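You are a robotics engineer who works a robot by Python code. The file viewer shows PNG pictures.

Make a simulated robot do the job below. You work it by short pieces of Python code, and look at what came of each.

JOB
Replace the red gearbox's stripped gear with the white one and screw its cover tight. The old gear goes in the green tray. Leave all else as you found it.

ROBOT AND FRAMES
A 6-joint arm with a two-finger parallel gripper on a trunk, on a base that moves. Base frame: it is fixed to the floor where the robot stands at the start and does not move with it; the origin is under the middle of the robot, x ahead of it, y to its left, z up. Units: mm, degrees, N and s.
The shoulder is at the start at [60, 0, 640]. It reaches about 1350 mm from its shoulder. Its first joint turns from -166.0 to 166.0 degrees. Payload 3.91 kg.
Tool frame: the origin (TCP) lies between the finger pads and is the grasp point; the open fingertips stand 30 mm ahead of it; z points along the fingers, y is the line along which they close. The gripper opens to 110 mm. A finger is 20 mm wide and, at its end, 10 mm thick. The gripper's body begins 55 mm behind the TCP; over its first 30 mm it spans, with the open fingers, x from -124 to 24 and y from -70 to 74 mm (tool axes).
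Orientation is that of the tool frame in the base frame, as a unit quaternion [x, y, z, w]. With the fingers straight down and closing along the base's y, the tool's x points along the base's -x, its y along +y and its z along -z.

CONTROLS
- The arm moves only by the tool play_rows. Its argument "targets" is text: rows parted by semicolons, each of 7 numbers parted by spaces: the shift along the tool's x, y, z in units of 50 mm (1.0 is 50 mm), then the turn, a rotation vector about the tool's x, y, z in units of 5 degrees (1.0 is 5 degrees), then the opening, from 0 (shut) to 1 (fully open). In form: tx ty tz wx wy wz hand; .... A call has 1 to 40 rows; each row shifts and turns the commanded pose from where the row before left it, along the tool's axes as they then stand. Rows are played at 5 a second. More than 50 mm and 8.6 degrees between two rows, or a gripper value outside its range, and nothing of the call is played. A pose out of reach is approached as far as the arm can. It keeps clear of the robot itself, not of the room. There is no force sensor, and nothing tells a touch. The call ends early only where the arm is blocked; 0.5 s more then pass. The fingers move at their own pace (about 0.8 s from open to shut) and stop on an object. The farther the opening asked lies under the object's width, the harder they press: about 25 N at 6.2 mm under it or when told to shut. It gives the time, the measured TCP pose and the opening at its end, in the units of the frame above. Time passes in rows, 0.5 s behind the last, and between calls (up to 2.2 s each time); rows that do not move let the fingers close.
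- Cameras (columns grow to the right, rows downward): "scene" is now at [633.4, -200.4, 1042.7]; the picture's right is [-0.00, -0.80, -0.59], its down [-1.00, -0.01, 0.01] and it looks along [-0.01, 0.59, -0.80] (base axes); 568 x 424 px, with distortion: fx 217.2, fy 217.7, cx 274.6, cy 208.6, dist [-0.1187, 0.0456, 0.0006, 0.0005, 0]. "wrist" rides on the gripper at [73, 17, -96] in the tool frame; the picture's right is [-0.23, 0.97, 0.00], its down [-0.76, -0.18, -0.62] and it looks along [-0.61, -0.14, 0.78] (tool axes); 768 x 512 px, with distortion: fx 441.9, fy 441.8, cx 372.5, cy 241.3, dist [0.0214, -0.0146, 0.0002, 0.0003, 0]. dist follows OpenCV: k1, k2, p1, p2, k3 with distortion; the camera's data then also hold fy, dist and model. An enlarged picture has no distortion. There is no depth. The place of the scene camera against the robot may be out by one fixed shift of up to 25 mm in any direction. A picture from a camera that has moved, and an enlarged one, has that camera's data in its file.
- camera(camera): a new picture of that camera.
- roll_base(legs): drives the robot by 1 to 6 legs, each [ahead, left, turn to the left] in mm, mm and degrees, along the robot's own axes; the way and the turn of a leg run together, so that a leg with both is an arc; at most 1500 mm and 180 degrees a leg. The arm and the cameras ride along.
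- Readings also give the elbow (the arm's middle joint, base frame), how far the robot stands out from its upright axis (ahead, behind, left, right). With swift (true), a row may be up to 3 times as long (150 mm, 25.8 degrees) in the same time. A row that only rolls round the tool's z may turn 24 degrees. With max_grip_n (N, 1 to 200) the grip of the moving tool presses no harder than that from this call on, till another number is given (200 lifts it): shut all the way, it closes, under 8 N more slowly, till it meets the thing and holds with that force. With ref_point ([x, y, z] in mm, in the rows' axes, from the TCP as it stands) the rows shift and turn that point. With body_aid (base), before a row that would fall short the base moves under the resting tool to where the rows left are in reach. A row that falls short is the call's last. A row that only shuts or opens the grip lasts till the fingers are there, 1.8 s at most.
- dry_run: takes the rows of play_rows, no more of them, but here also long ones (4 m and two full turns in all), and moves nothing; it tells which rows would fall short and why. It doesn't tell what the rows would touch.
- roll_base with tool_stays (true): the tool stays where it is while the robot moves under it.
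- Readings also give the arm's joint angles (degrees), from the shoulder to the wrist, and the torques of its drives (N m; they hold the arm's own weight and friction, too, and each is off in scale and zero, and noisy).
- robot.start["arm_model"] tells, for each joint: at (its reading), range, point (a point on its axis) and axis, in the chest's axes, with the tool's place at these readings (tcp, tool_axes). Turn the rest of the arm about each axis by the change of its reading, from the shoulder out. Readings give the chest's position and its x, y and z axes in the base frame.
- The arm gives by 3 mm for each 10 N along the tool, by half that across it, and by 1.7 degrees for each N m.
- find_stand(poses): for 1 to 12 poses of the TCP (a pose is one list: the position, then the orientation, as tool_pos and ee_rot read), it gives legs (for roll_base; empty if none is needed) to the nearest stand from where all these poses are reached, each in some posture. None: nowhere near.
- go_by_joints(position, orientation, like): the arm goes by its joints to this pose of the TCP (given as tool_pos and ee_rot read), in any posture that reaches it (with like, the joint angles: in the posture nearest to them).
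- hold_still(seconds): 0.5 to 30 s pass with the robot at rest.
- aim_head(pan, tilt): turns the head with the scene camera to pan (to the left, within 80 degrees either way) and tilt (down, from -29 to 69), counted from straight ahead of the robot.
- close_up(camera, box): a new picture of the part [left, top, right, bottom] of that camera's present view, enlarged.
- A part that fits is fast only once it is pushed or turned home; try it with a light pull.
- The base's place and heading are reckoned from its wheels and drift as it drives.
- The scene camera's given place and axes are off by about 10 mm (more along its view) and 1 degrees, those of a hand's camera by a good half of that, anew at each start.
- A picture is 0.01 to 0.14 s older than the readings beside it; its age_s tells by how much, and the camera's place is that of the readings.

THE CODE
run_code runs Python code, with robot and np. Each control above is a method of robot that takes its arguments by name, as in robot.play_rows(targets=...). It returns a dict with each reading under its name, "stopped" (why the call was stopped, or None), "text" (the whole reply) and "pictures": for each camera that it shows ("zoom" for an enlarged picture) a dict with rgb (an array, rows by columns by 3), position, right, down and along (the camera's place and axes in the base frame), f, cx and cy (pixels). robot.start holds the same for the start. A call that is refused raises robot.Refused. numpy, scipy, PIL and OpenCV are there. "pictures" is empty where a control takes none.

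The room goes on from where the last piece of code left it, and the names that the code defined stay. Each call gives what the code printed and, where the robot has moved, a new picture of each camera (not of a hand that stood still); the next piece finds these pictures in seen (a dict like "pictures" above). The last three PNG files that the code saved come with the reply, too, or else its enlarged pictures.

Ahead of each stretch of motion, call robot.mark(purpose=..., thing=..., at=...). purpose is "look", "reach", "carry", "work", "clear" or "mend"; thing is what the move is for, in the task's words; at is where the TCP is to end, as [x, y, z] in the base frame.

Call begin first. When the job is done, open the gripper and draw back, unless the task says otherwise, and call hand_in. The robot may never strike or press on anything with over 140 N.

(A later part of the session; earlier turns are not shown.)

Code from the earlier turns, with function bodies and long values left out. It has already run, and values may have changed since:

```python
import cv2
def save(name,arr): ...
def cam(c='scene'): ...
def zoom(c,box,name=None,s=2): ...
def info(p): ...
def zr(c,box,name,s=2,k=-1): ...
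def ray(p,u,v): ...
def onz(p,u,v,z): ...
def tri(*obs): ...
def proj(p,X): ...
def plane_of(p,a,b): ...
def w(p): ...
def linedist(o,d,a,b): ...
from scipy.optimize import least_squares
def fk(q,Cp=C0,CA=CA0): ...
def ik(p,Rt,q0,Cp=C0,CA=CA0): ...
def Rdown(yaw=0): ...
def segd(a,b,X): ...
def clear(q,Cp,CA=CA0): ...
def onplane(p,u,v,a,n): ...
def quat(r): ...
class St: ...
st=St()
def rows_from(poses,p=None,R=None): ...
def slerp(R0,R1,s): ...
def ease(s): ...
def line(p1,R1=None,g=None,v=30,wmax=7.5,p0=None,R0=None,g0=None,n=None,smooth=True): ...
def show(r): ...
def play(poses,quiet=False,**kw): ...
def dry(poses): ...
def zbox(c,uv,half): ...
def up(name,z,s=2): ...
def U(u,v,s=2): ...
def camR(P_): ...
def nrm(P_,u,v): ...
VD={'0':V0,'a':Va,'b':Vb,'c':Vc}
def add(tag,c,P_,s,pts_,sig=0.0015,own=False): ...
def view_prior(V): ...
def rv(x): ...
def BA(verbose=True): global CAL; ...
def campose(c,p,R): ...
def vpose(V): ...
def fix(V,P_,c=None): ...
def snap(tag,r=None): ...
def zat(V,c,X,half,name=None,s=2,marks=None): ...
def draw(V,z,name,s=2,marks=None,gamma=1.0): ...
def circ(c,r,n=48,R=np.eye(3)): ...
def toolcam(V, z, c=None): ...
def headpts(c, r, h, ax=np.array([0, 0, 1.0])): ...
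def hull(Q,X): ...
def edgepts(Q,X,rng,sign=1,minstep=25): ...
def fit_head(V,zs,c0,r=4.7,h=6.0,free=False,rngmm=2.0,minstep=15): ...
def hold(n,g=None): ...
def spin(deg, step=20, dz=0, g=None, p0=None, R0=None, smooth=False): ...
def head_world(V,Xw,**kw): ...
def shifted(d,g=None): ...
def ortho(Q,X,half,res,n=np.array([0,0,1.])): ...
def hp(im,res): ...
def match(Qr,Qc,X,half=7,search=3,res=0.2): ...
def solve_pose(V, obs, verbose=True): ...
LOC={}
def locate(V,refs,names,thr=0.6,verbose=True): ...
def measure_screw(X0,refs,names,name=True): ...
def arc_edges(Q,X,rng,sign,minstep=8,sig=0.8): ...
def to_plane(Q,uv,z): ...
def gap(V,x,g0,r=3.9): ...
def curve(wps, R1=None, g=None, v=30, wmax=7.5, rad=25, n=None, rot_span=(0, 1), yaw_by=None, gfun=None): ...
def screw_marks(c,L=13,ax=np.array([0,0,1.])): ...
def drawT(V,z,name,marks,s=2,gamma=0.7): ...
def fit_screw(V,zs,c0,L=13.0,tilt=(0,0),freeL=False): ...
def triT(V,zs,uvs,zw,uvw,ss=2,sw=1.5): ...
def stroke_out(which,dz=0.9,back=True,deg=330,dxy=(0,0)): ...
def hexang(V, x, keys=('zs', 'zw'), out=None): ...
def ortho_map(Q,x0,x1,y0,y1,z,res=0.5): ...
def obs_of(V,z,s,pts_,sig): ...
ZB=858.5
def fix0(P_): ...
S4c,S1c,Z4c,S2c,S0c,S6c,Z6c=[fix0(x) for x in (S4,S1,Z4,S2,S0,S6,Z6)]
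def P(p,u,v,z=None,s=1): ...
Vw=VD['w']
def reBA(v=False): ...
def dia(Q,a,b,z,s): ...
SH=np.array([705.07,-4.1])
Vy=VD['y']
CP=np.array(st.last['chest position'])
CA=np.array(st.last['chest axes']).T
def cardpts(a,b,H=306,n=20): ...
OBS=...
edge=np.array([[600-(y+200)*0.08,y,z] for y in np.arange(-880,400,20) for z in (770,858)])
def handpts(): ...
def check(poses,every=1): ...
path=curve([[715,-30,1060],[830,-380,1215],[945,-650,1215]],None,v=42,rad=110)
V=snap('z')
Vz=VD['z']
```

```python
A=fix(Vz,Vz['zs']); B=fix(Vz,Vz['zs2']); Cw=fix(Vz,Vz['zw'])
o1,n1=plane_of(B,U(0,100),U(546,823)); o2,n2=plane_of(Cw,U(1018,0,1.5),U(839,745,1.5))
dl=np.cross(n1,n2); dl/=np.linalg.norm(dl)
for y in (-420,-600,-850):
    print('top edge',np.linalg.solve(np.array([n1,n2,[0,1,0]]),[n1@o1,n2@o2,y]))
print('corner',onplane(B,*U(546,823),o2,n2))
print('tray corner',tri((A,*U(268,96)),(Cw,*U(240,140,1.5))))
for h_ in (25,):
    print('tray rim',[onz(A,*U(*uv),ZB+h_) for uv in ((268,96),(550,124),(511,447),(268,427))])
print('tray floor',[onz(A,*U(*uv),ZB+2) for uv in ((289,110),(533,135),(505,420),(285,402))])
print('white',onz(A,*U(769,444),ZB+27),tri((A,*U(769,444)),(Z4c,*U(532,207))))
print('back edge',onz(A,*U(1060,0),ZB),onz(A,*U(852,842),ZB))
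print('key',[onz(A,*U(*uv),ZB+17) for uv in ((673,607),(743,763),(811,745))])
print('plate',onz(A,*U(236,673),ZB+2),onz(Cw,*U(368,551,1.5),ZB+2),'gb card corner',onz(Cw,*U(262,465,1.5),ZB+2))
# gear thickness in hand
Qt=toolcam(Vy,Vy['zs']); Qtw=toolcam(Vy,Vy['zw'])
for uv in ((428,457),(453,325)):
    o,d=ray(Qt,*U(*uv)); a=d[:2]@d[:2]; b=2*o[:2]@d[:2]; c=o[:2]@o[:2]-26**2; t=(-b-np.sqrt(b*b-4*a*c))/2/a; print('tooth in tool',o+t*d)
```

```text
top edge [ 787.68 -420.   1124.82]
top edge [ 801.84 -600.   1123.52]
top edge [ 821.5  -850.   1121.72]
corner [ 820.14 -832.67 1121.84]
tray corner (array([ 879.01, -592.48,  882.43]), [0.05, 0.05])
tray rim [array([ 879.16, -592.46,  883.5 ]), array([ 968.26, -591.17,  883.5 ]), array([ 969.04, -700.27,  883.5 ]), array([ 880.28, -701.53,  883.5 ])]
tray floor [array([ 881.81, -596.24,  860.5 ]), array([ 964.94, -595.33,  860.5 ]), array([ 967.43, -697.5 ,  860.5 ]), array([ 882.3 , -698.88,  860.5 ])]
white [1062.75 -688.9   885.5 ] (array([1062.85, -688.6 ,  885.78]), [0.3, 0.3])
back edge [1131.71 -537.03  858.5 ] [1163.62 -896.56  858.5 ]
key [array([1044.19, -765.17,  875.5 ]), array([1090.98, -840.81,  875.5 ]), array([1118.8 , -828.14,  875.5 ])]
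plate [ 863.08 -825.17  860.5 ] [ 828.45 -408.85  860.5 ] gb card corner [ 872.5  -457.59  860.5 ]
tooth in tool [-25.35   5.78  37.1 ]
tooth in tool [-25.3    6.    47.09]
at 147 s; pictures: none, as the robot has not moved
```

```python
top=np.array([[787.7+(y+420)*-0.0787,y,1124.8+(y+420)*0.007] for y in np.arange(-835,-410,3.)])
def fa_clear(p,R,Cp=None,q0=[25,10,0,90,0,75,-120]):
    Cp=CP if Cp is None else Cp
    q,e=ik(np.array(p,float),R,q0,Cp,CA); _,_,P_=fk(q,Cp,CA); fa=P_[4]-P_[5]; fa/=np.linalg.norm(fa)
    t=(top-P_[5])@fa; d=np.linalg.norm(top-P_[5]-np.outer(t,fa),axis=1); i=d.argmin()
    return round(d[i],1),round(t[i]),round(segd(P_[1],P_[3],edge)),q.round(0)
def tilted(yaw,az,tilt):
    ax=np.array([-np.sin(np.radians(az)),np.cos(np.radians(az)),0]); return rv(ax*tilt)@Rdown(yaw)
for y in (-630,-668):
    for tilt in (0,8,15,20):
        R=tilted(95,-25,tilt); gb=np.array([936,y,861.5+26*np.sin(np.radians(tilt))]); p=gb-R@[0,0,47.1]
        print('tray',y,tilt,p,fa_clear(p,R))
print('white',fa_clear([1062.8,-688.8,906.5],Rdown(95)))
print('key',fa_clear([1055,-785,899],Rdown(95)))
```

```text
tray -630 0 [ 936.  -630.   908.6] (np.float64(34.7), 142, 173, array([  24.,   -4.,    0.,  112.,    0.,   72., -118.]))
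tray -630 8 [ 941.94 -632.77  911.76] (np.float64(45.4), 174, 162, array([  24.,   -1.,    0.,  108.,    0.,   81., -119.]))
tray -630 15 [ 947.05 -635.15  913.72] (np.float64(51.5), 204, 152, array([  24.,    2.,    0.,  106.,    0.,   88., -119.]))
tray -630 20 [ 950.6  -636.81  914.65] (np.float64(54.2), 223, 144, array([  24.,    4.,    0.,  104.,    1.,   92., -119.]))
tray -668 0 [ 936.  -668.   908.6] (np.float64(35.3), 143, 168, array([  27.,   -3.,    0.,  110.,    0.,   72., -122.]))
tray -668 8 [ 941.94 -670.77  911.76] (np.float64(45.9), 176, 157, array([  27.,    1.,    0.,  107.,   -0.,   81., -122.]))
tray -668 15 [ 947.05 -673.15  913.72] (np.float64(51.8), 206, 147, array([  27.,    3.,    0.,  104.,   -0.,   88., -122.]))
tray -668 20 [ 950.6  -674.81  914.65] (np.float64(54.3), 227, 139, array([  27.,    6.,    0.,  102.,   -1.,   93., -122.]))
white (np.float64(67.0), 275, 125, array([  24.,    9.,    0.,   97.,    0.,   74., -119.]))
key (np.float64(59.9), 278, 116, array([  31.,   13.,    0.,   93.,    0.,   74., -126.]))
at 147 s; pictures: none, as the robot has not moved
```

```python
OFF=np.array([1.1,1.5,2.2])
R_tr=tilted(95,-25,15); gb=np.array([931,-660,861.5+26*np.sin(np.radians(15))+1.0]); P_tr=gb-R_tr@[0,0,47.1]
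print(P_tr,fa_clear(P_tr,R_tr))
robot.mark(purpose="carry", thing="stripped gear", at=list(P_tr))
path=line(P_tr+OFF+[0,0,28],R_tr,v=38)
r=play(path)
V=snap('A')
```

```text
[ 942.05 -665.15  914.72] (np.float64(51.0), 200, 149, array([  27.,    3.,    0.,  105.,   -0.,   88., -121.]))
t 149.7 pos [942.6, -664.5, 942.3] err [-0.55 -0.85 -2.62] rot err [-0.01, -0.24, 0.05] w 18.4 q [26.7, 1.5, 0.0, 102.5, -0.2, 90.6, -121.2] tq [1.31, -40.25, 0.18, -30.09, 0.18, 0.19, 0.21] stopped None
view A cam-based tool [ 941.78 -663.63  941.96] minus cmd [-1.37  0.02 -2.96] rot [-0.06 -0.31 -0.  ]
at 150 s; pictures: scene, wrist
```

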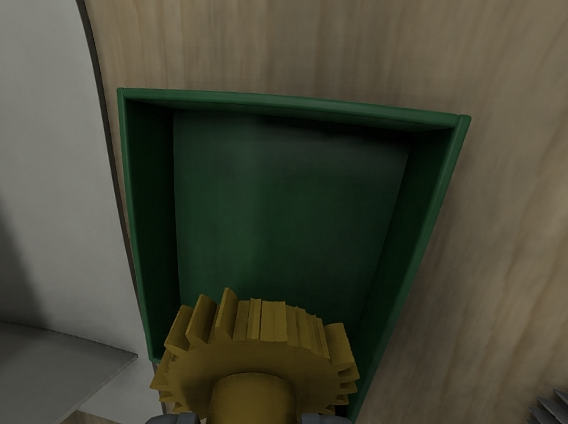

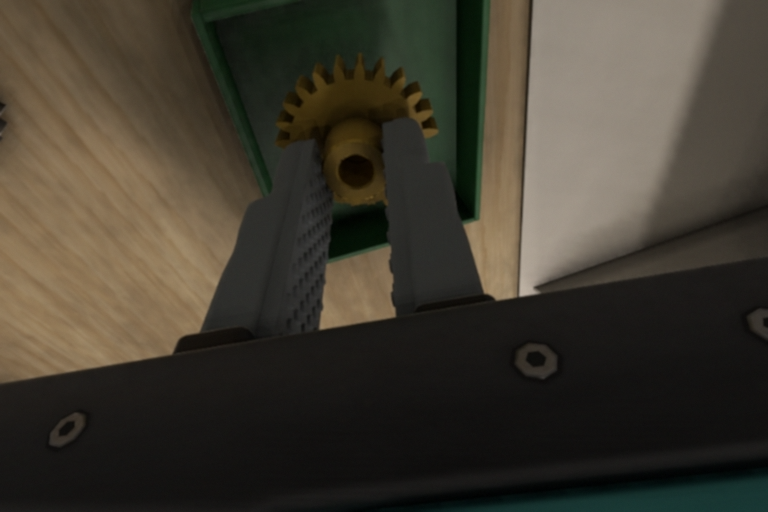

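```python
VA=VD['A']; Qs=fix(VA,VA['scene'],'scene'); Qw=fix(VA,VA['wrist'],'wrist')
print('rim',tri((Qs,118,88),(Qw,479,219)),'floor',tri((Qs,174,111),(Qw,456,201)),tri((Qs,174,111),(A,*U(289,110))),tri((Qs,411,143),(A,*U(533,135))))
print('rim far',onz(Qs,471,116,883),onz(Qw,192,14,883))
print('strut foot',tri((Qs,138,355),(A,*U(193,498))),tri((Qw,534,288),(Cw,*U(382,369,1.5))))
```

```text
rim (array([ 879.1 , -592.08,  883.75]), [0.18, 0.18]) floor (array([ 886.36, -595.79,  870.28]), [1.52, 1.52]) (array([ 882.17, -595.96,  862.33]), [0.25, 0.25]) (array([ 964.93, -596.37,  864.53]), [1.15, 1.15])
rim far [ 969.13 -591.29  883.  ] [ 969.13 -700.36  883.  ]
strut foot (array([ 846.79, -742.5 ,  861.46]), [0.33, 0.33]) (array([ 826.16, -494.58,  863.55]), [0.35, 0.35])
at 150 s; pictures: none, as the robot has not moved
```

```python
r=play(line(st.p+[0,0,-27],n=6))
V=snap('B')
print(tri((fix(V,V['wrist'],'wrist'),0,0),(Qs,0,0))[1] if False else '')
```

```text
t 151.2 pos [942.0, -663.7, 916.3] err [-1.15 -0.05 -1.62] rot err [-0.01, -0.24, 0.05] w 18.4 q [26.7, 2.0, 0.0, 104.7, -0.2, 87.8, -121.2] tq [1.36, -39.3, 0.44, -29.47, 0.08, 0.23, 0.21] stopped None
view B cam-based tool [ 942.3  -665.02  915.15] minus cmd [-0.85 -1.37 -2.77] rot [ 0.02 -0.43  0.04]
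at 151 s; pictures: scene, wrist
```

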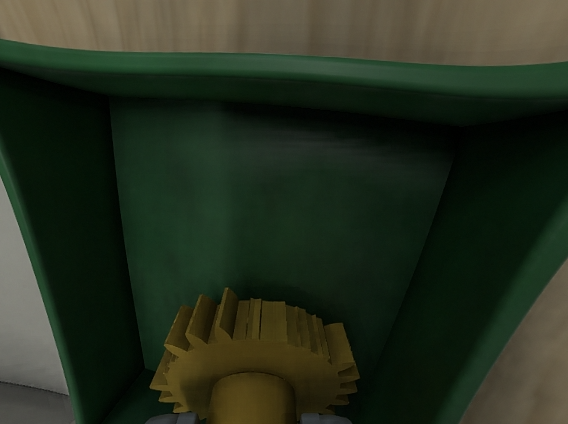

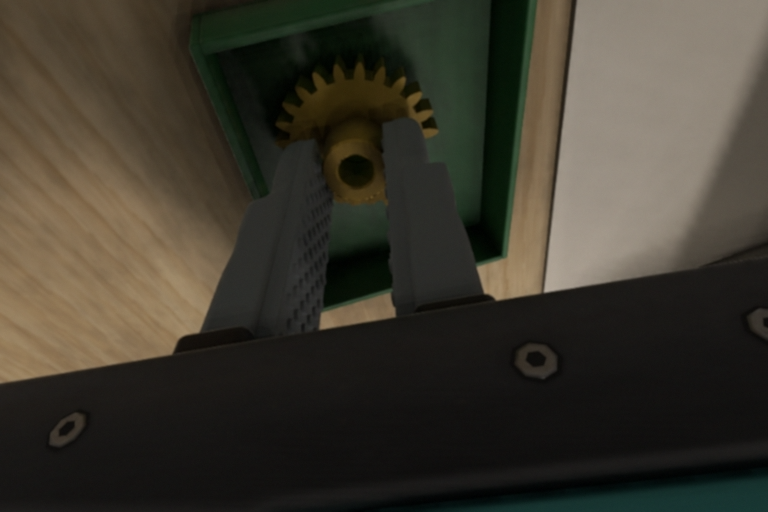

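```python
robot.mark(purpose="clear", thing="stripped gear", at=[955,-668,960])
play([(st.p,st.R,0.27),(st.p,st.R,0.27)],quiet=True)
WG=np.array([1062.8,-688.8])
robot.mark(purpose="reach", thing="white gear", at=[WG[0],WG[1],906])
path=curve([st.p+[8,-3,55],[WG[0]+OFF[0],WG[1]+OFF[1],968],[WG[0]+OFF[0],WG[1]+OFF[1],945]],Rdown(95),g=0.3,v=22,rad=30,rot_span=(0.25,0.9))
print(min(fa_clear(p-OFF,R)[0] for p,R,g in path))
r=play(path)
V=snap('C')
V['zs']=zat(V,'scene',[WG[0],WG[1],872],95,'z1.png')
V['zw']=zat(V,'wrist',[WG[0],WG[1],872],135,'z2.png',s=1.5)
```

```text
53.4
t 154.9 pos [1062.2, -687.8, 944.9] err [-1.7 -0.5 -0.1] rot err [-0.06, -0.41, -0.06] w 33.4 q [24.1, 7.6, 0.0, 94.4, 0.2, 77.5, -118.5] tq [1.22, -50.43, 0.12, -30.79, 0.2, -0.17, 0.22] stopped None
view C cam-based tool [1063.82 -687.87  942.5 ] minus cmd [-0.08 -0.57 -2.5 ] rot [-0.09 -0.35 -0.12]
at 155 s; pictures: scene, wrist, z1.png, z2.png
```

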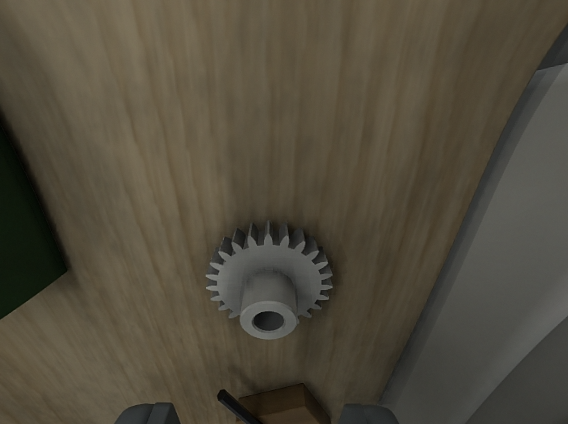

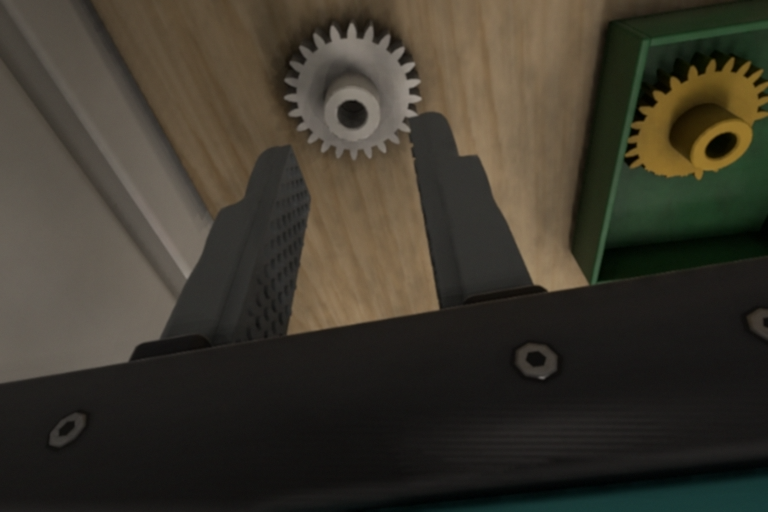

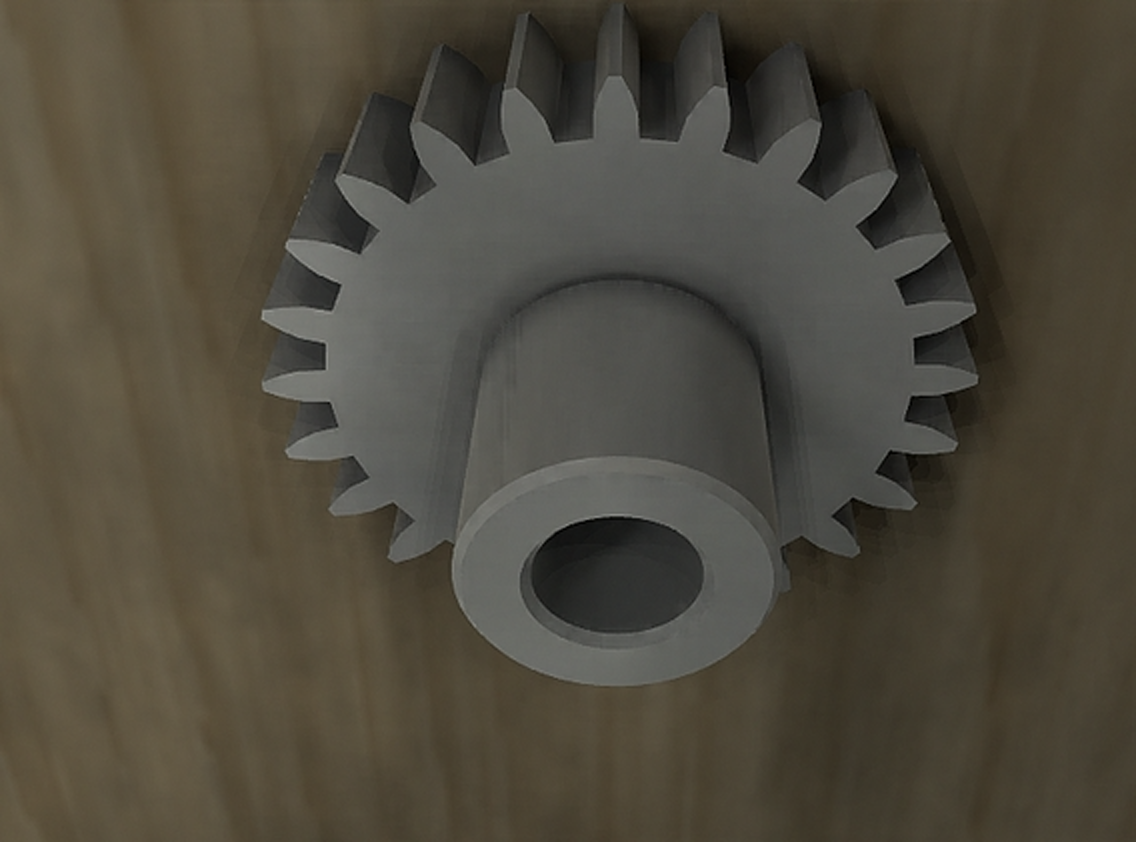

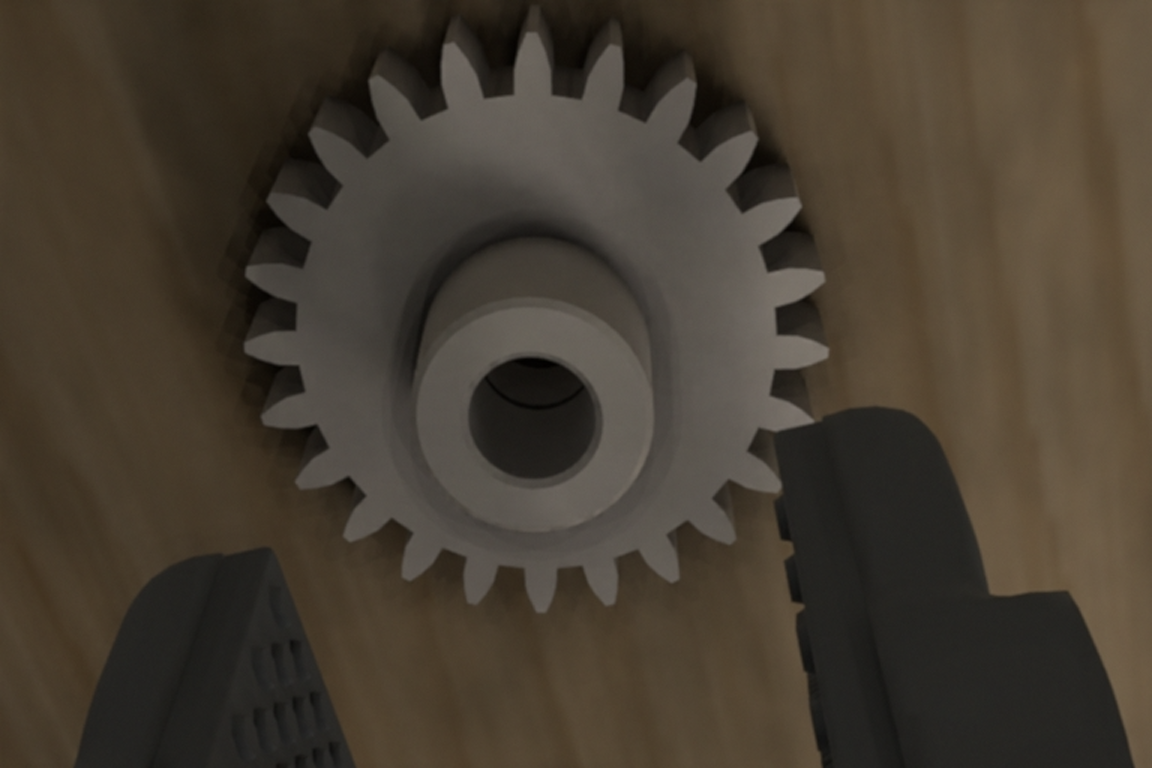

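```python
VC=VD['C']
def fit_gear(V,sets,c0,verbose=True):
    data=[(toolcam(V,z),np.array([U(u,v,s) for u,v in pp])) for z,s,pp in sets]
    Q,uv=data[-1]; d=to_plane(Q,uv,c0[2])[:,:2]-c0[:2]; ph=np.degrees(np.angle(np.exp(24j*np.arctan2(d[:,1],d[:,0])).sum()))/24
    def tips(y):
        a=np.radians(y[5]+15*np.arange(24)); return y[:3]+(rv([y[3],y[4],0])@np.stack([y[6]*np.cos(a),y[6]*np.sin(a),0*a])).T
    def res(y):
        T=tips(y); out=[]
        for Q,uv in data:
            pr=proj(Q,T); sc=Q['f']/((y[:3]-Q['position'])@Q['along']); D=uv[:,None]-pr[None]; i=np.linalg.norm(D,axis=2).argmin(1); out.append((uv-pr[i]).ravel()/sc)
        return np.concatenate(out+[[(y[6]-25.9)*1.0]])
    s=least_squares(res,np.r_[c0,0,0,ph,25.9],loss='soft_l1',f_scale=0.2)
    if verbose: print('gear face centre',s.x[:3],'tilt',s.x[3:5],'phase',s.x[5].round(2),'r',s.x[6].round(2),'rms',np.sqrt((s.fun**2).mean()).round(3))
    return s.x
hub=triT(VC,VC['zs'],(616,582),VC['zw'],(535,422))
ts=[(262,316),(286,244),(338,178),(413,125),(510,89),(616,77),(722,87),(818,123),(895,174),(949,238),(975,309),(978,379),(958,445),(916,505),(857,554),(263,386),(286,453),(330,512),(391,559)]
tw=[(532,33),(449,43),(372,78),(310,132),(268,198),(246,271),(245,346),(263,421),(297,486),(346,540),(406,580),(473,604),(542,612),(610,605),(675,581),(733,542),(780,489),(829,353),(824,276),(801,203),(756,135),(693,81),(616,46)]
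gf=fit_gear(VC,[(VC['zs'],2,ts),(VC['zw'],1.5,tw)],hub+[0,0,15])
Q=toolcam(VC,VC['zs']); e=to_plane(Q,np.array([U(532,575),U(703,575)]),hub[2]+0.6); print('bore',np.linalg.norm(e[0]-e[1]))
```

```text
in tool [ 2.66 -1.34 58.37] [0.12, 0.12]
gear face centre [ 2.78 -1.42 74.21] tilt [-0.33 -0.47] phase -1.21 r 25.77 rms 0.084
bore 10.322577104579699
at 155 s; pictures: none, as the robot has not moved
```

```python
tgt=st.p+st.R@np.array([2.66,-1.34,37.8])
r=play(line(st.p+st.R@np.array([2.4,-1.2,18]),n=3,g=0.27)+line(tgt,None,0.27,p0=st.p+st.R@np.array([2.4,-1.2,18]),n=4)+[(tgt,st.R,0.0)])
robot.mark(purpose="carry", thing="white gear", at=[705,-4,916])
r=play(line(st.p+[0,0,45],v=18))
V=snap('D'); p,R=vpose(V); Xg=p+R@[0,0,36.]
V['zs']=zoom('scene',[140,250,390,424],'z1.png'); V['zw']=zoom('wrist',[240,40,480,210],'z2.png',s=1.5)
```

```text
t 157.1 pos [1064.5, -690.5, 907.2] err [-0.97 -0.67  0.  ] rot err [0.01, -0.32, -0.06] w 18.5 q [24.2, 8.5, 0.0, 97.3, 0.2, 73.9, -118.7] tq [1.38, -50.34, 0.35, -30.29, 0.19, -0.18, 0.2] stopped None
t 158.3 pos [1064.8, -689.5, 950.8] err [-0.67  0.33 -1.4 ] rot err [0.01, -0.32, -0.06] w 18.5 q [24.2, 7.9, 0.0, 93.5, 0.2, 78.4, -118.7] tq [1.25, -51.02, 0.76, -31.46, 0.12, -0.04, 0.22] stopped None
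view D cam-based tool [1064.16 -690.69  949.33] minus cmd [-1.31 -0.86 -2.87] rot [ 0.02 -0.3  -0.14]
at 158 s; pictures: scene, wrist, z1.png, z2.png
```

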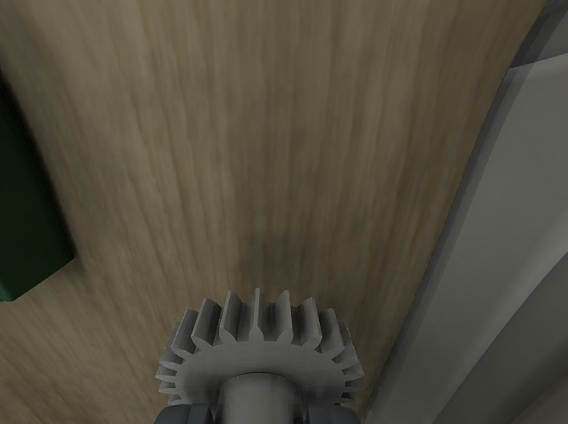

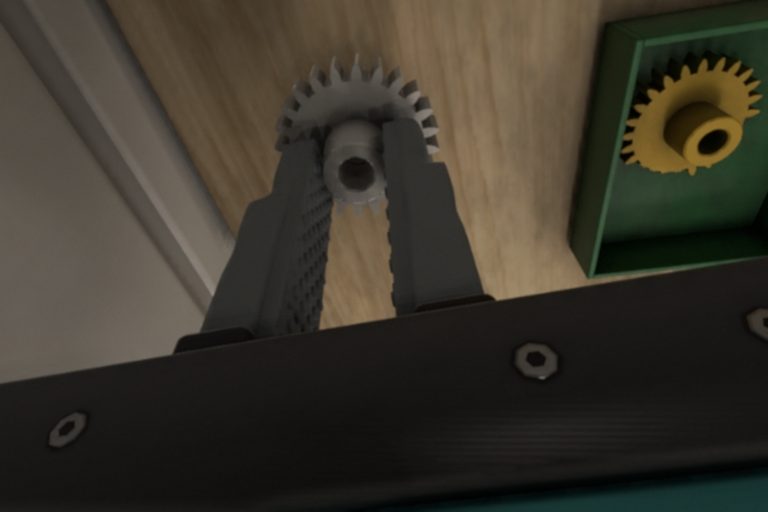

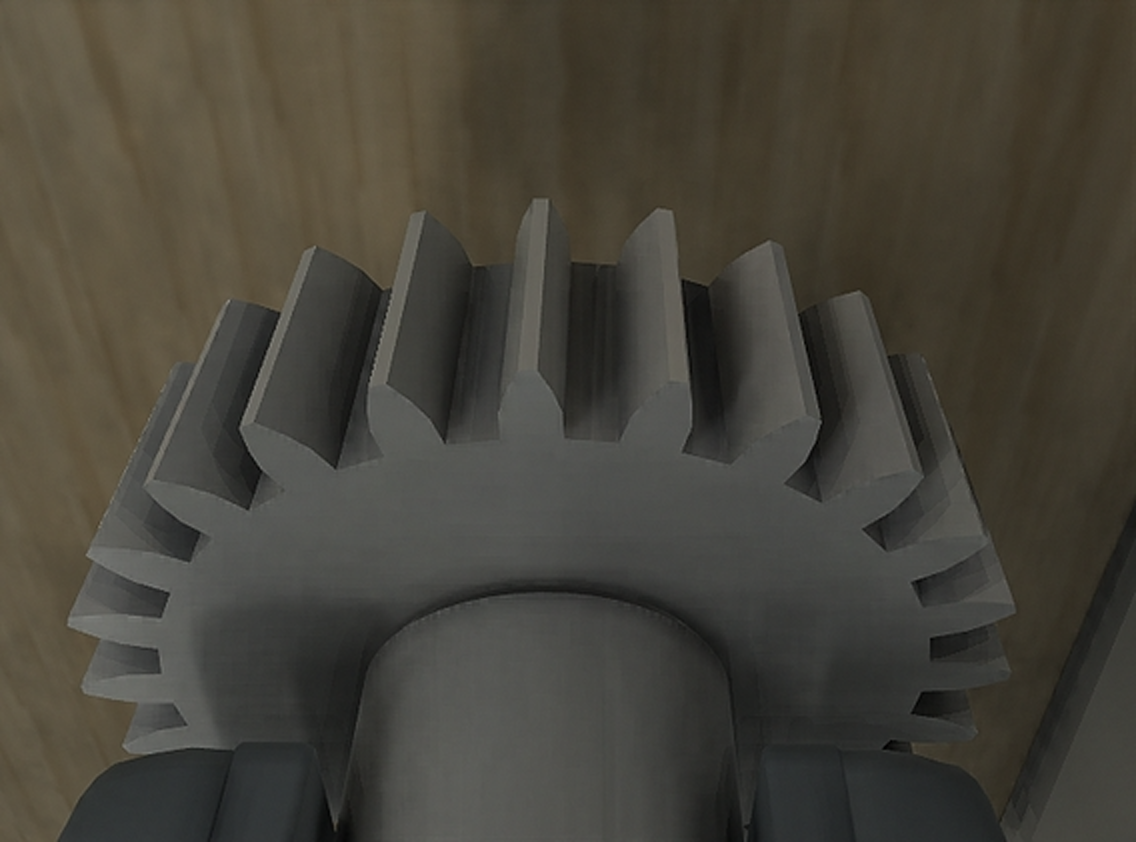

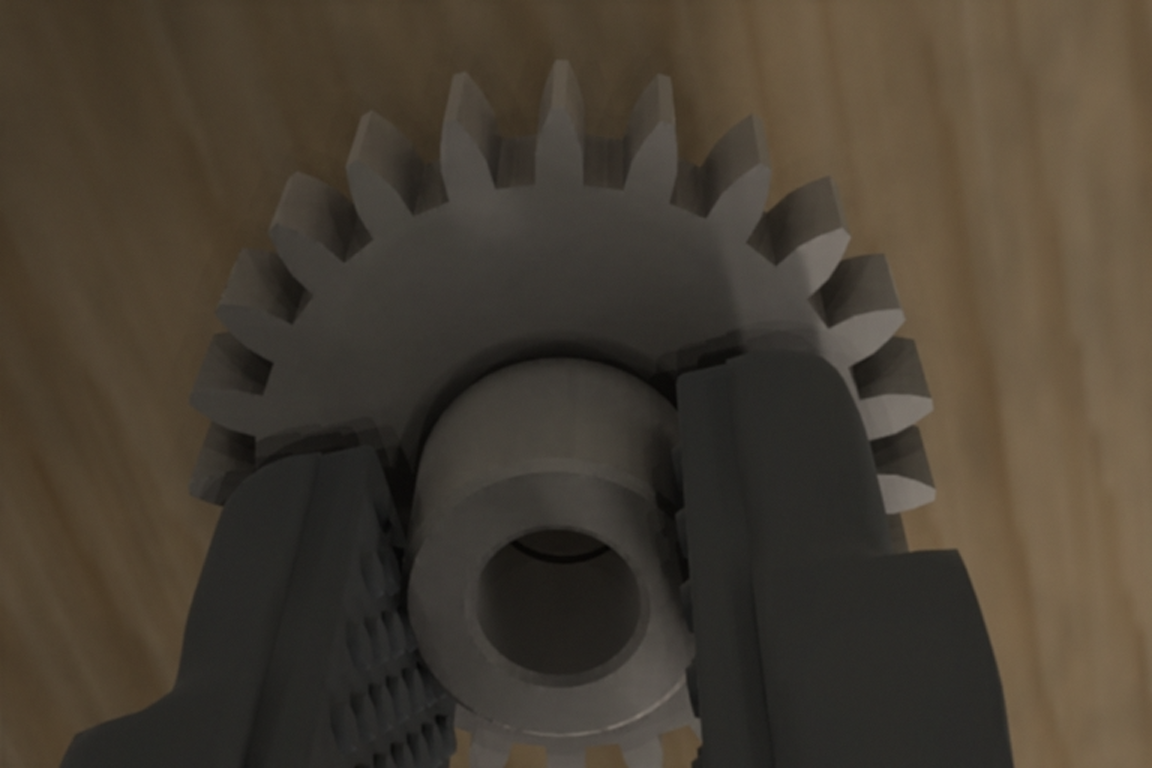

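```python
VD_=VD['D']
ts=[(529,371),(378,386),(247,425),(146,485),(88,555),(68,623),(83,687),(123,743),(678,380),(816,417),(921,475),(987,541),(1015,609),(1008,675),(975,732)]
tw=[(562,107),(449,122),(350,163),(271,229),(219,310),(193,397),(668,125),(768,168),(849,234),(904,315),(932,403),(935,492)]
gf=fit_gear(VD_,[(VD_['zs'],2,ts),(VD_['zw'],1.5,tw)],np.array([0,0,37.]))
Qt=toolcam(VD_,VD_['zw']); print('hub top',to_plane(Qt,np.array([U(557,603,1.5)]),gf[2]-15.8))
# yaw that points a tooth at the pinion (tool z is down, so a tool-frame phase counts clockwise)
YG=94.7+gf[5]; print('yaw',YG)
path=curve([[1040,-680,1120],[960,-610,1218],[830,-380,1218],[715,-30,1060],np.r_[SH,962]+[0.7,0.95,2.1]],Rdown(YG),v=42,rad=110)
print(len(path)); check(path)
```

```text
gear face centre [ 0.22  0.18 36.45] tilt [-0.39 -0.36] phase -1.14 r 25.74 rms 0.121
hub top [[ 0.46  0.11 20.65]]
yaw 93.55610485401188
38
min clearance forearm, upper arm, hand [45.42 57.29 53.18] 
q min [ -57.14  -18.64    0.     77.16    0.08   78.61 -118.63] 
q max [ 24.16   8.51   0.   111.1    0.12 105.86 -35.96]
at 158 s; pictures: none, as the robot has not moved
```

```python
r=play(path)
V=snap('E')
V['zs']=zoom('scene',[130,80,410,330],'z1.png'); V['zw']=zoom('wrist',[220,0,500,190],'z2.png',s=1.5)
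```

```text
t 166.4 pos [705.1, -1.7, 961.9] err [-0.67  1.45 -2.2 ] rot err [-0.08, -0.08, 0.25] w 18.5 q [-57.7, -9.8, 0.0, 111.3, -0.3, 78.4, -35.7] tq [1.18, -23.27, 0.44, -31.46, 0.14, -0.22, 0.19] stopped None
view E cam-based tool [706.71  -1.71 961.78] minus cmd [ 0.94  1.44 -2.32] rot [-0.11 -0.33  0.31]
at 166 s; pictures: scene, wrist, z1.png, z2.png
```

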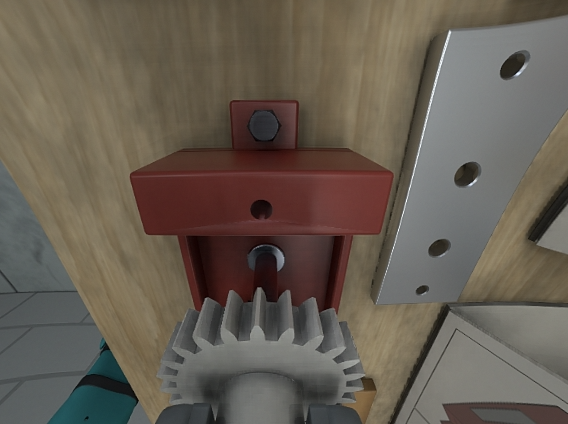

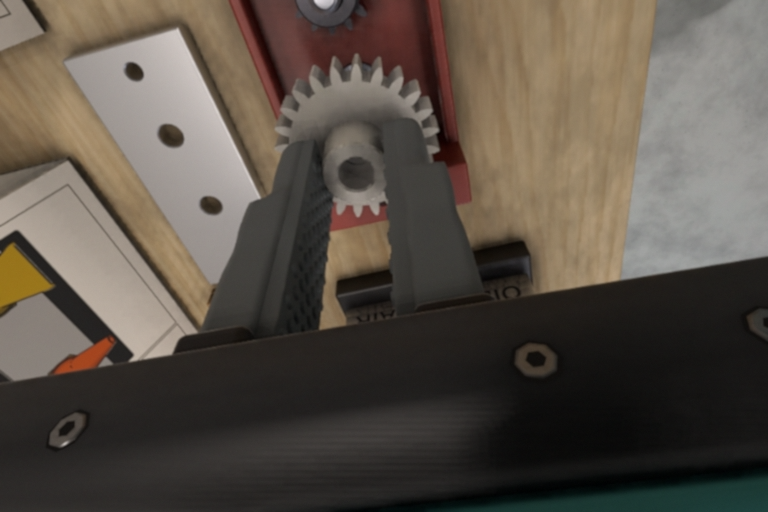

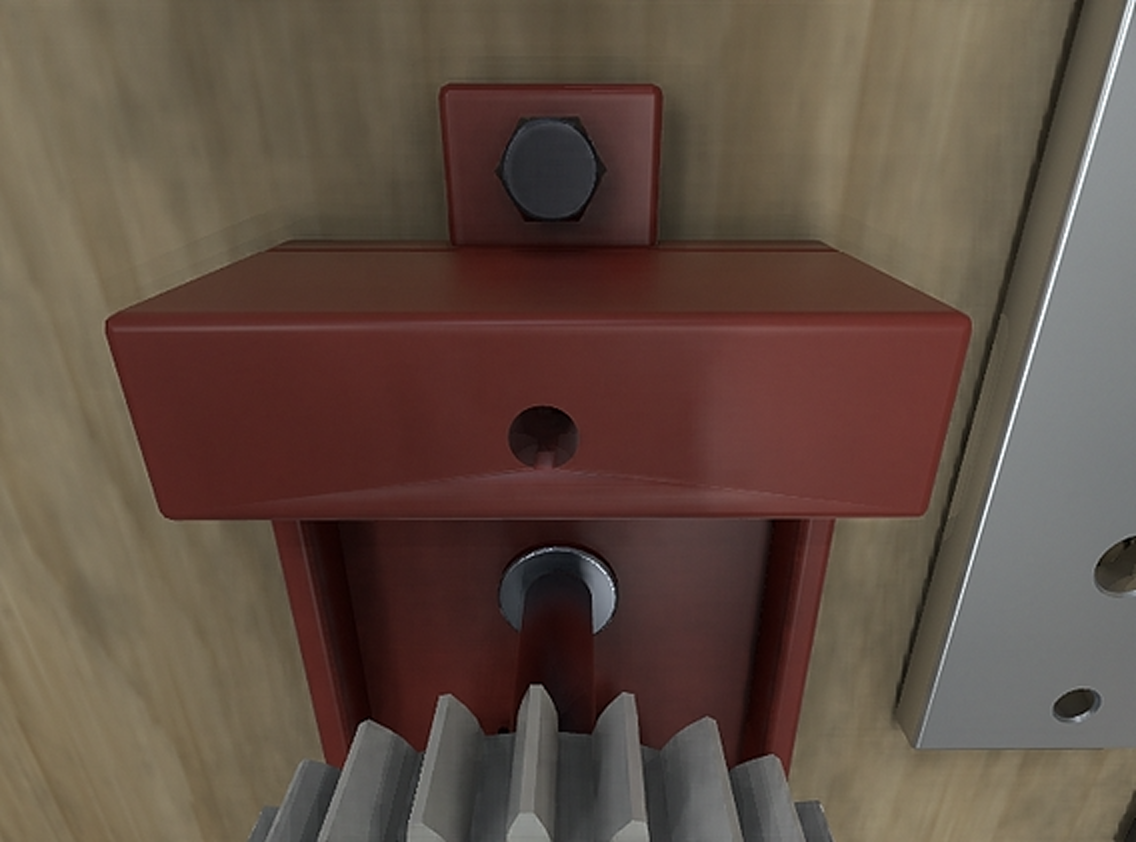

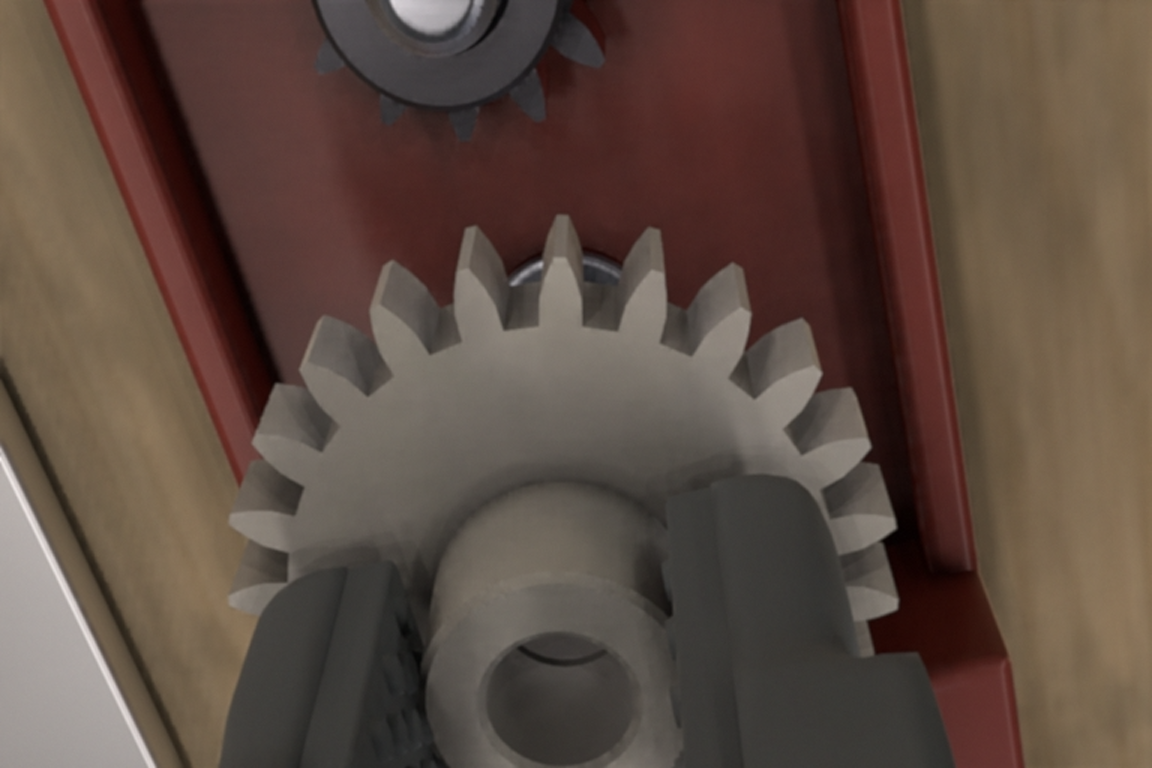

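```python
VE=VD['E']; Qs=fix(Vw,Vw['scene'],'scene'); Qw=fix(Vw,Vw['wrist'],'wrist')
for k,a,b in (('pk2',(461,171.5),(211.5,201)),('pk1',(434,243.5),(174,132)),('pkR',(417.5,286),(138.5,68.5))):
    X_,e=tri((Qs,*a),(Qw,*b)); CAL['X'][k]=X_; print(k,X_,e)
CAL['X']['boltL']=onz(Qs,266.5,120.5,870.6); CAL['X']['pkL']=onz(Qs,505.5,67.5,866.6); print(CAL['X']['boltL'])
CAL['X']['hBL']=onz(Qs,389,165,897.2)
NAMES=['tL','hFL','hBL','boltL','pk1','pk2','pkR','pkL']
EXTRA={k:CAL['X'][k].copy() for k in ('pk1','pk2','pkR','pkL','boltL','hBL')}
p,R=locate(VE,['w'],NAMES)
print('shaft top in tool',R.T@(np.r_[SH,903.3]-p))
p2,R2=solve_pose(VE,obs_of(VE,VE['zs'],2,dict(tL=(543,437),boltL=(550,169)),0.002)+obs_of(VE,VE['zw'],1.5,dict(sh1=(431,-2)),0.003)+obs_of(VE,VE['wrist'],1,dict(pkR=(134.3,72),pk1=(170.5,135),pk2=(210.5,205.3)),0.001))
print('shaft top in tool',R2.T@(np.r_[SH,903.3]-p2))
CAL['T']['E']=(p,R); LOC['E']=(p,R)
Q=fix(VE,VE['zw'])
for uv in [(602,66),(540,120),(463,139),(386,122),(318,73)]:
    d=onz(Q,*U(*uv,1.5),880.5)-CAL['X']['sh1']; print(round(np.hypot(*d[:2]),2),round(np.degrees(np.arctan2(d[1],d[0])),1))
Q=fix(VE,VE['zs']); print('washer',[onz(Q,*U(558,596),z) for z in (869,871)])
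```

```text
pk2 [789.51  43.78 866.19] [0.06, 0.06]
pk1 [792.36   5.51 866.69] [0.08, 0.08]
pkR [794.67 -23.29 867.36] [0.05, 0.05]
[700.38  54.36 870.6 ]
located E [705.3   -2.34 961.69] minus cmd [-0.47  0.81 -2.41] rot [-0.11 -0.25  0.24] n 10 res [0.4 0.4 0.1 0.3 0.2 2.  0.4 0.1 0.3 0.4]
shaft top in tool [ 1.62  0.59 58.39]
located E [705.2   -2.47 961.27] minus cmd [-0.57  0.68 -2.83] rot [-0.16 -0.35  0.34] n 6 res [0.7 0.9 0.6 1.6 1.8 0.3]
shaft top in tool [ 1.43  0.59 57.97]
15.75 133.6
15.52 107.7
15.38 81.2
15.44 55.4
15.76 30.1
washer [array([705.21,  -5.42, 869.  ]), array([705.16,  -3.85, 871.  ])]
at 166 s; pictures: none, as the robot has not moved
```

```python
p1=st.p+st.R@np.array([1.35,0.35,7]); p2=st.p+st.R@np.array([1.35,0.35,18])
r=play(line(p1,n=2)+line(p2,p0=p1,n=4,smooth=False))
if abs(r['tool_pos'][2]-st.p[2]+2)<2.5 and r['joint torques'][3]<-27.5:
    r=play(line(st.p+[0,0,-14],n=4))
V=snap('F'); V['zw']=zoom('wrist',[220,0,500,190],'z2.png',s=1.5)
```

```text
t 168.7 pos [705.0, -4.6, 943.6] err [-0.5  -0.08 -2.5 ] rot err [0.17, -0.16, -0.15] w 18.5 q [-57.4, -9.9, 0.0, 113.3, -0.2, 76.3, -35.4] tq [1.95, -25.01, 0.22, -29.88, -0.19, 0.47, 0.22] stopped None
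t 170.0 pos [705.6, -4.2, 934.3] err [0.1  0.32 2.2 ] rot err [0.09, -0.24, -0.15] w 18.7 q [-57.5, -9.8, 0.0, 114.3, -0.4, 75.1, -35.3] tq [1.08, -21.41, 0.52, -24.27, 0.2, 1.09, 0.19] stopped None
view F cam-based tool [704.93  -5.23 932.16] minus cmd [-0.58 -0.71  0.06] rot [ 0.   -0.51 -0.18]
at 170 s; pictures: scene, wrist, z2.png
```

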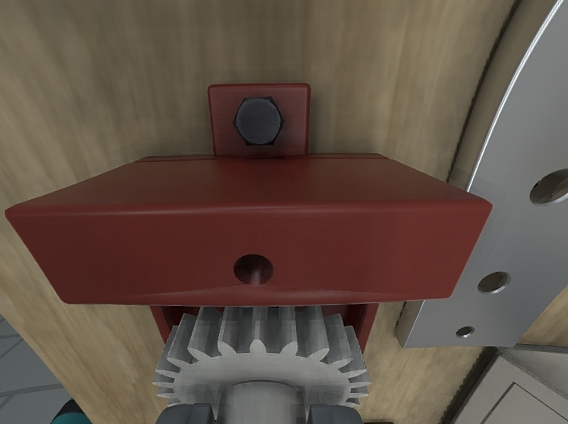

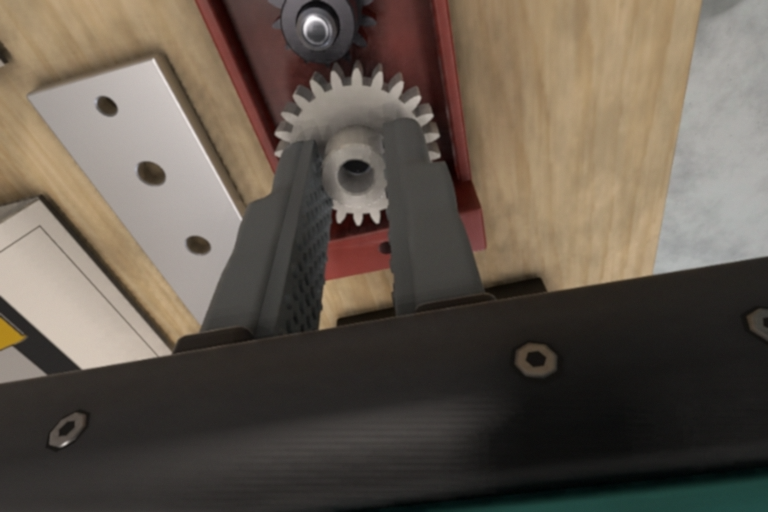

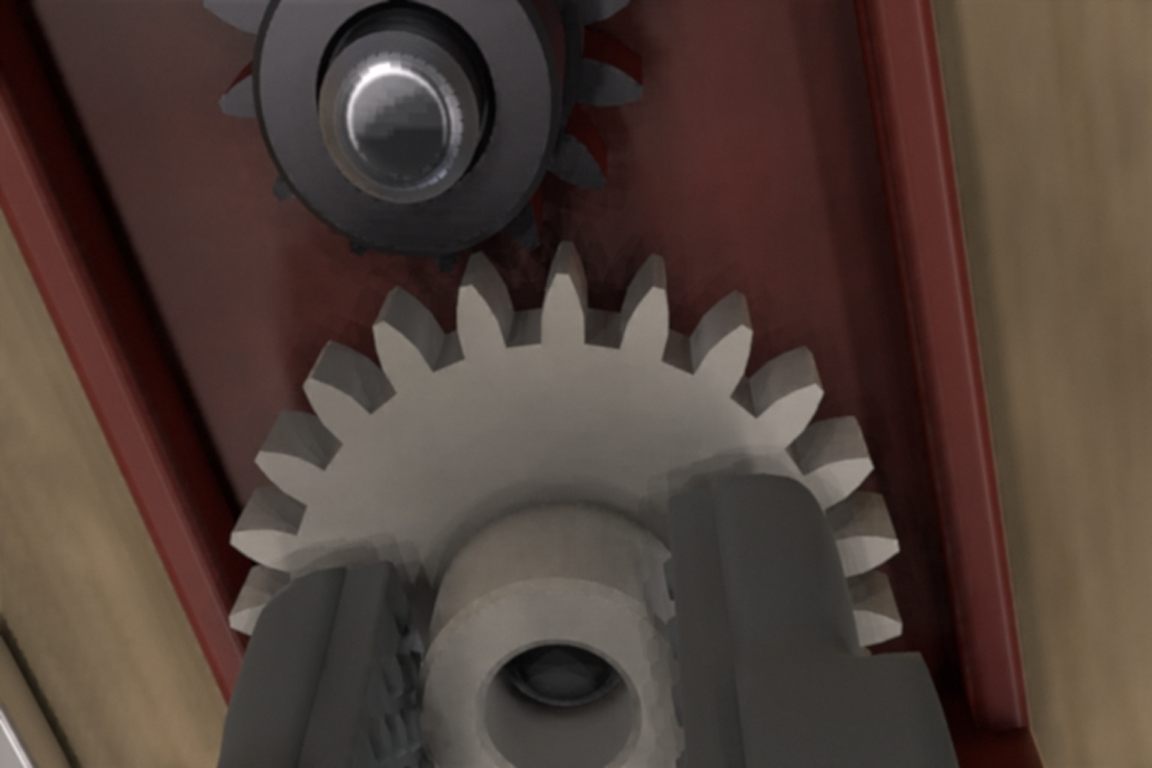

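```python
VF=VD['F']; VF['zs']=zoom('scene',[140,250,390,424],'z1.png'); VF['zw2']=zoom('wrist',[240,50,480,230],'z2.png',s=1.5)
p,R=locate(VF,['w','E'],NAMES+['sh1'])
for z in (903.3,890,871): print('shaft in tool at z',z,R.T@(np.r_[SH,z]-p))
```

```text
located F [704.99  -5.36 933.55] minus cmd [-0.51 -0.84  1.45] rot [ 0.02 -0.53 -0.22] n 9 res [ 2.8  0.2  0.5  0.5 17.3  0.3  0.5  0.5  0.3]
shaft in tool at z 903.3 [-1.26  0.13 30.25]
shaft in tool at z 890 [-1.26  0.25 43.55]
shaft in tool at z 871 [-1.27  0.43 62.55]
at 170 s; pictures: z1.png, z2.png
```

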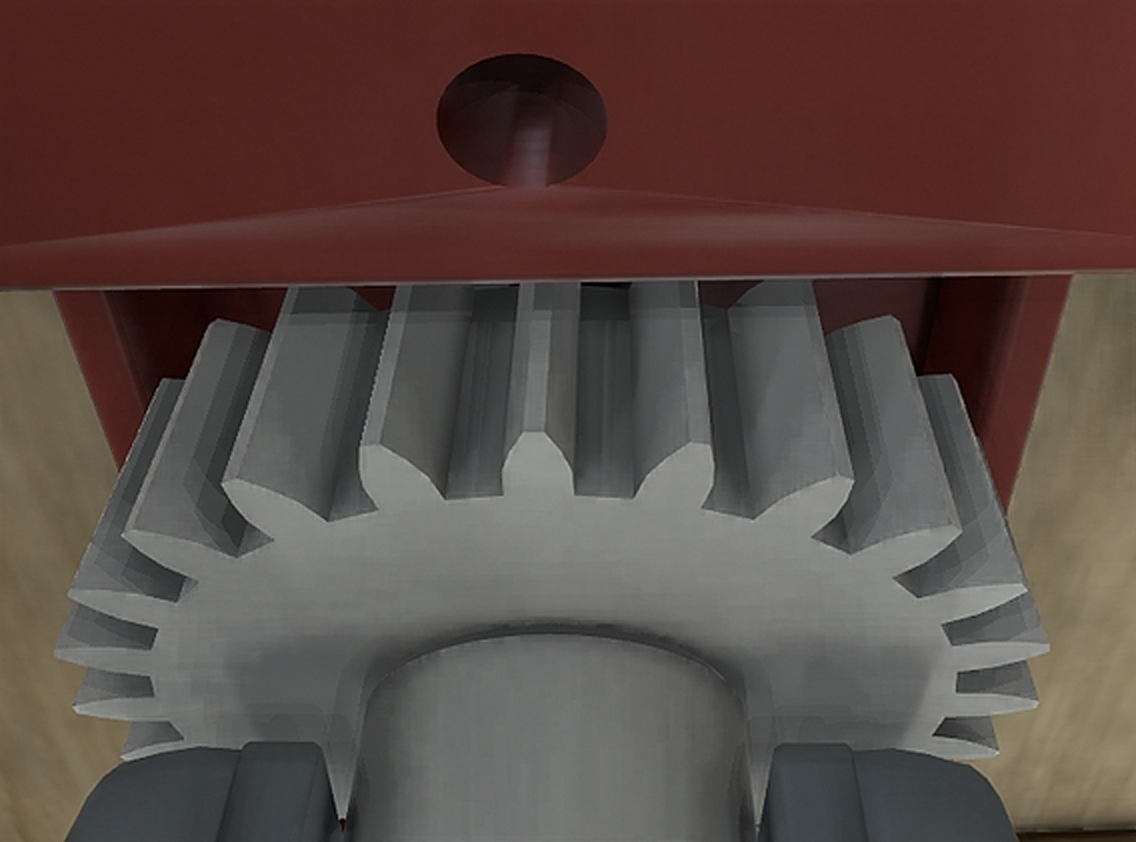

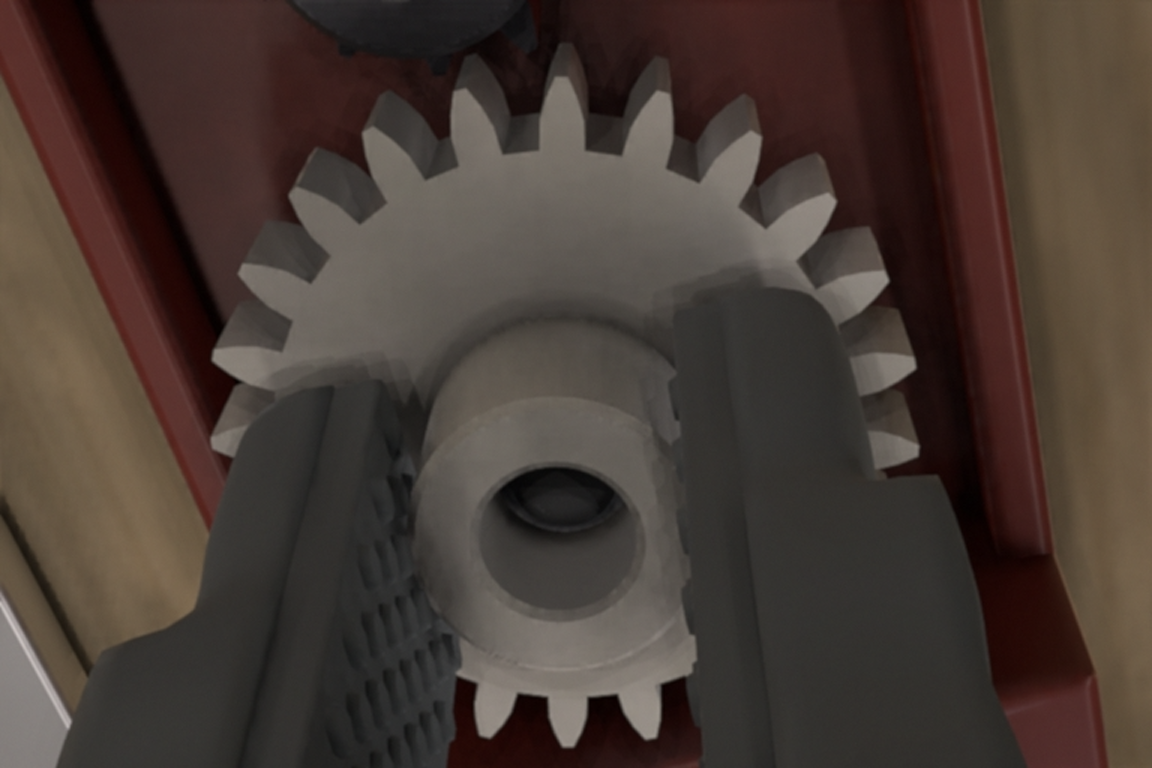

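```python
ts=[(534,432),(369,446),(226,483),(124,536),(69,594),(55,655),(73,709),(700,443),(849,479),(960,531),(1026,589),(1049,649),(1038,704),(998,753)]
tw=[(565,77),(457,91),(366,129),(292,191),(239,270),(213,355),(212,443),(665,92),(759,135),(836,199),(888,278),(916,366),(919,452),(486,738),(569,747),(651,740)]
gf2=fit_gear(VF,[(VF['zs'],2,ts),(VF['zw2'],1.5,tw)],np.array([0,0,35.]))
ax=rv([gf2[3],gf2[4],0])@[0,0,1]; print('axis',ax,'hub top',gf2[:3]-15.5*ax,'bottom',gf2[:3]+10*ax)
print('world axis',R@ax,'bottom centre world',p+R@(gf2[:3]+10*ax), 'hub top world',p+R@(gf2[:3]-15.5*ax))
```

```text
gear face centre [-0.96  0.02 34.77] tilt [-0.08 -4.5 ] phase -1.18 r 25.8 rms 0.116
axis [-0.08  0.    1.  ] hub top [ 0.25 -0.   19.32] bottom [-1.74  0.03 44.74]
world axis [ 0.    0.08 -1.  ] bottom centre world [705.27  -3.61 888.81] hub top world [705.19  -5.61 914.23]
at 170 s; pictures: none, as the robot has not moved
```

```python
robot.mark(purpose="mend", thing="white gear", at=[705,-4,933])
r=play(line(st.p+[0.1,1.7,3.0],n=3))
V=snap('G'); V['zs']=zoom('scene',[140,250,390,424],'z1.png'); V['zw2']=zoom('wrist',[240,50,480,230],'z2.png',s=1.5)
p,R=locate(V,['w','E','F'],NAMES)
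print('shaft in tool',R.T@(np.r_[SH,900]-p))
```

```text
t 170.6 pos [705.6, -4.1, 932.4] err [-0.   -1.28 -2.7 ] rot err [-0.39, -0.42, 0.01] w 18.6 q [-57.7, -9.6, 0.0, 114.2, -0.6, 75.4, -35.1] tq [-0.07, -24.24, 0.47, -32.17, 0.98, -0.19, 0.19] stopped None
view G cam-based tool [705.45  -5.52 930.74] minus cmd [-0.16 -2.7  -4.36] rot [-0.41 -0.51 -0.2 ]
located G [705.    -4.92 931.76] minus cmd [-0.61 -2.1  -3.34] rot [-0.38 -0.51 -0.18] n 12 res [ 0.2  0.2  8.1  0.5  0.3  0.4  0.4 16.3  0.4  0.1  0.1  0.2]
shaft in tool [-1.04  0.15 31.75]
at 171 s; pictures: scene, wrist, z1.png, z2.png
```

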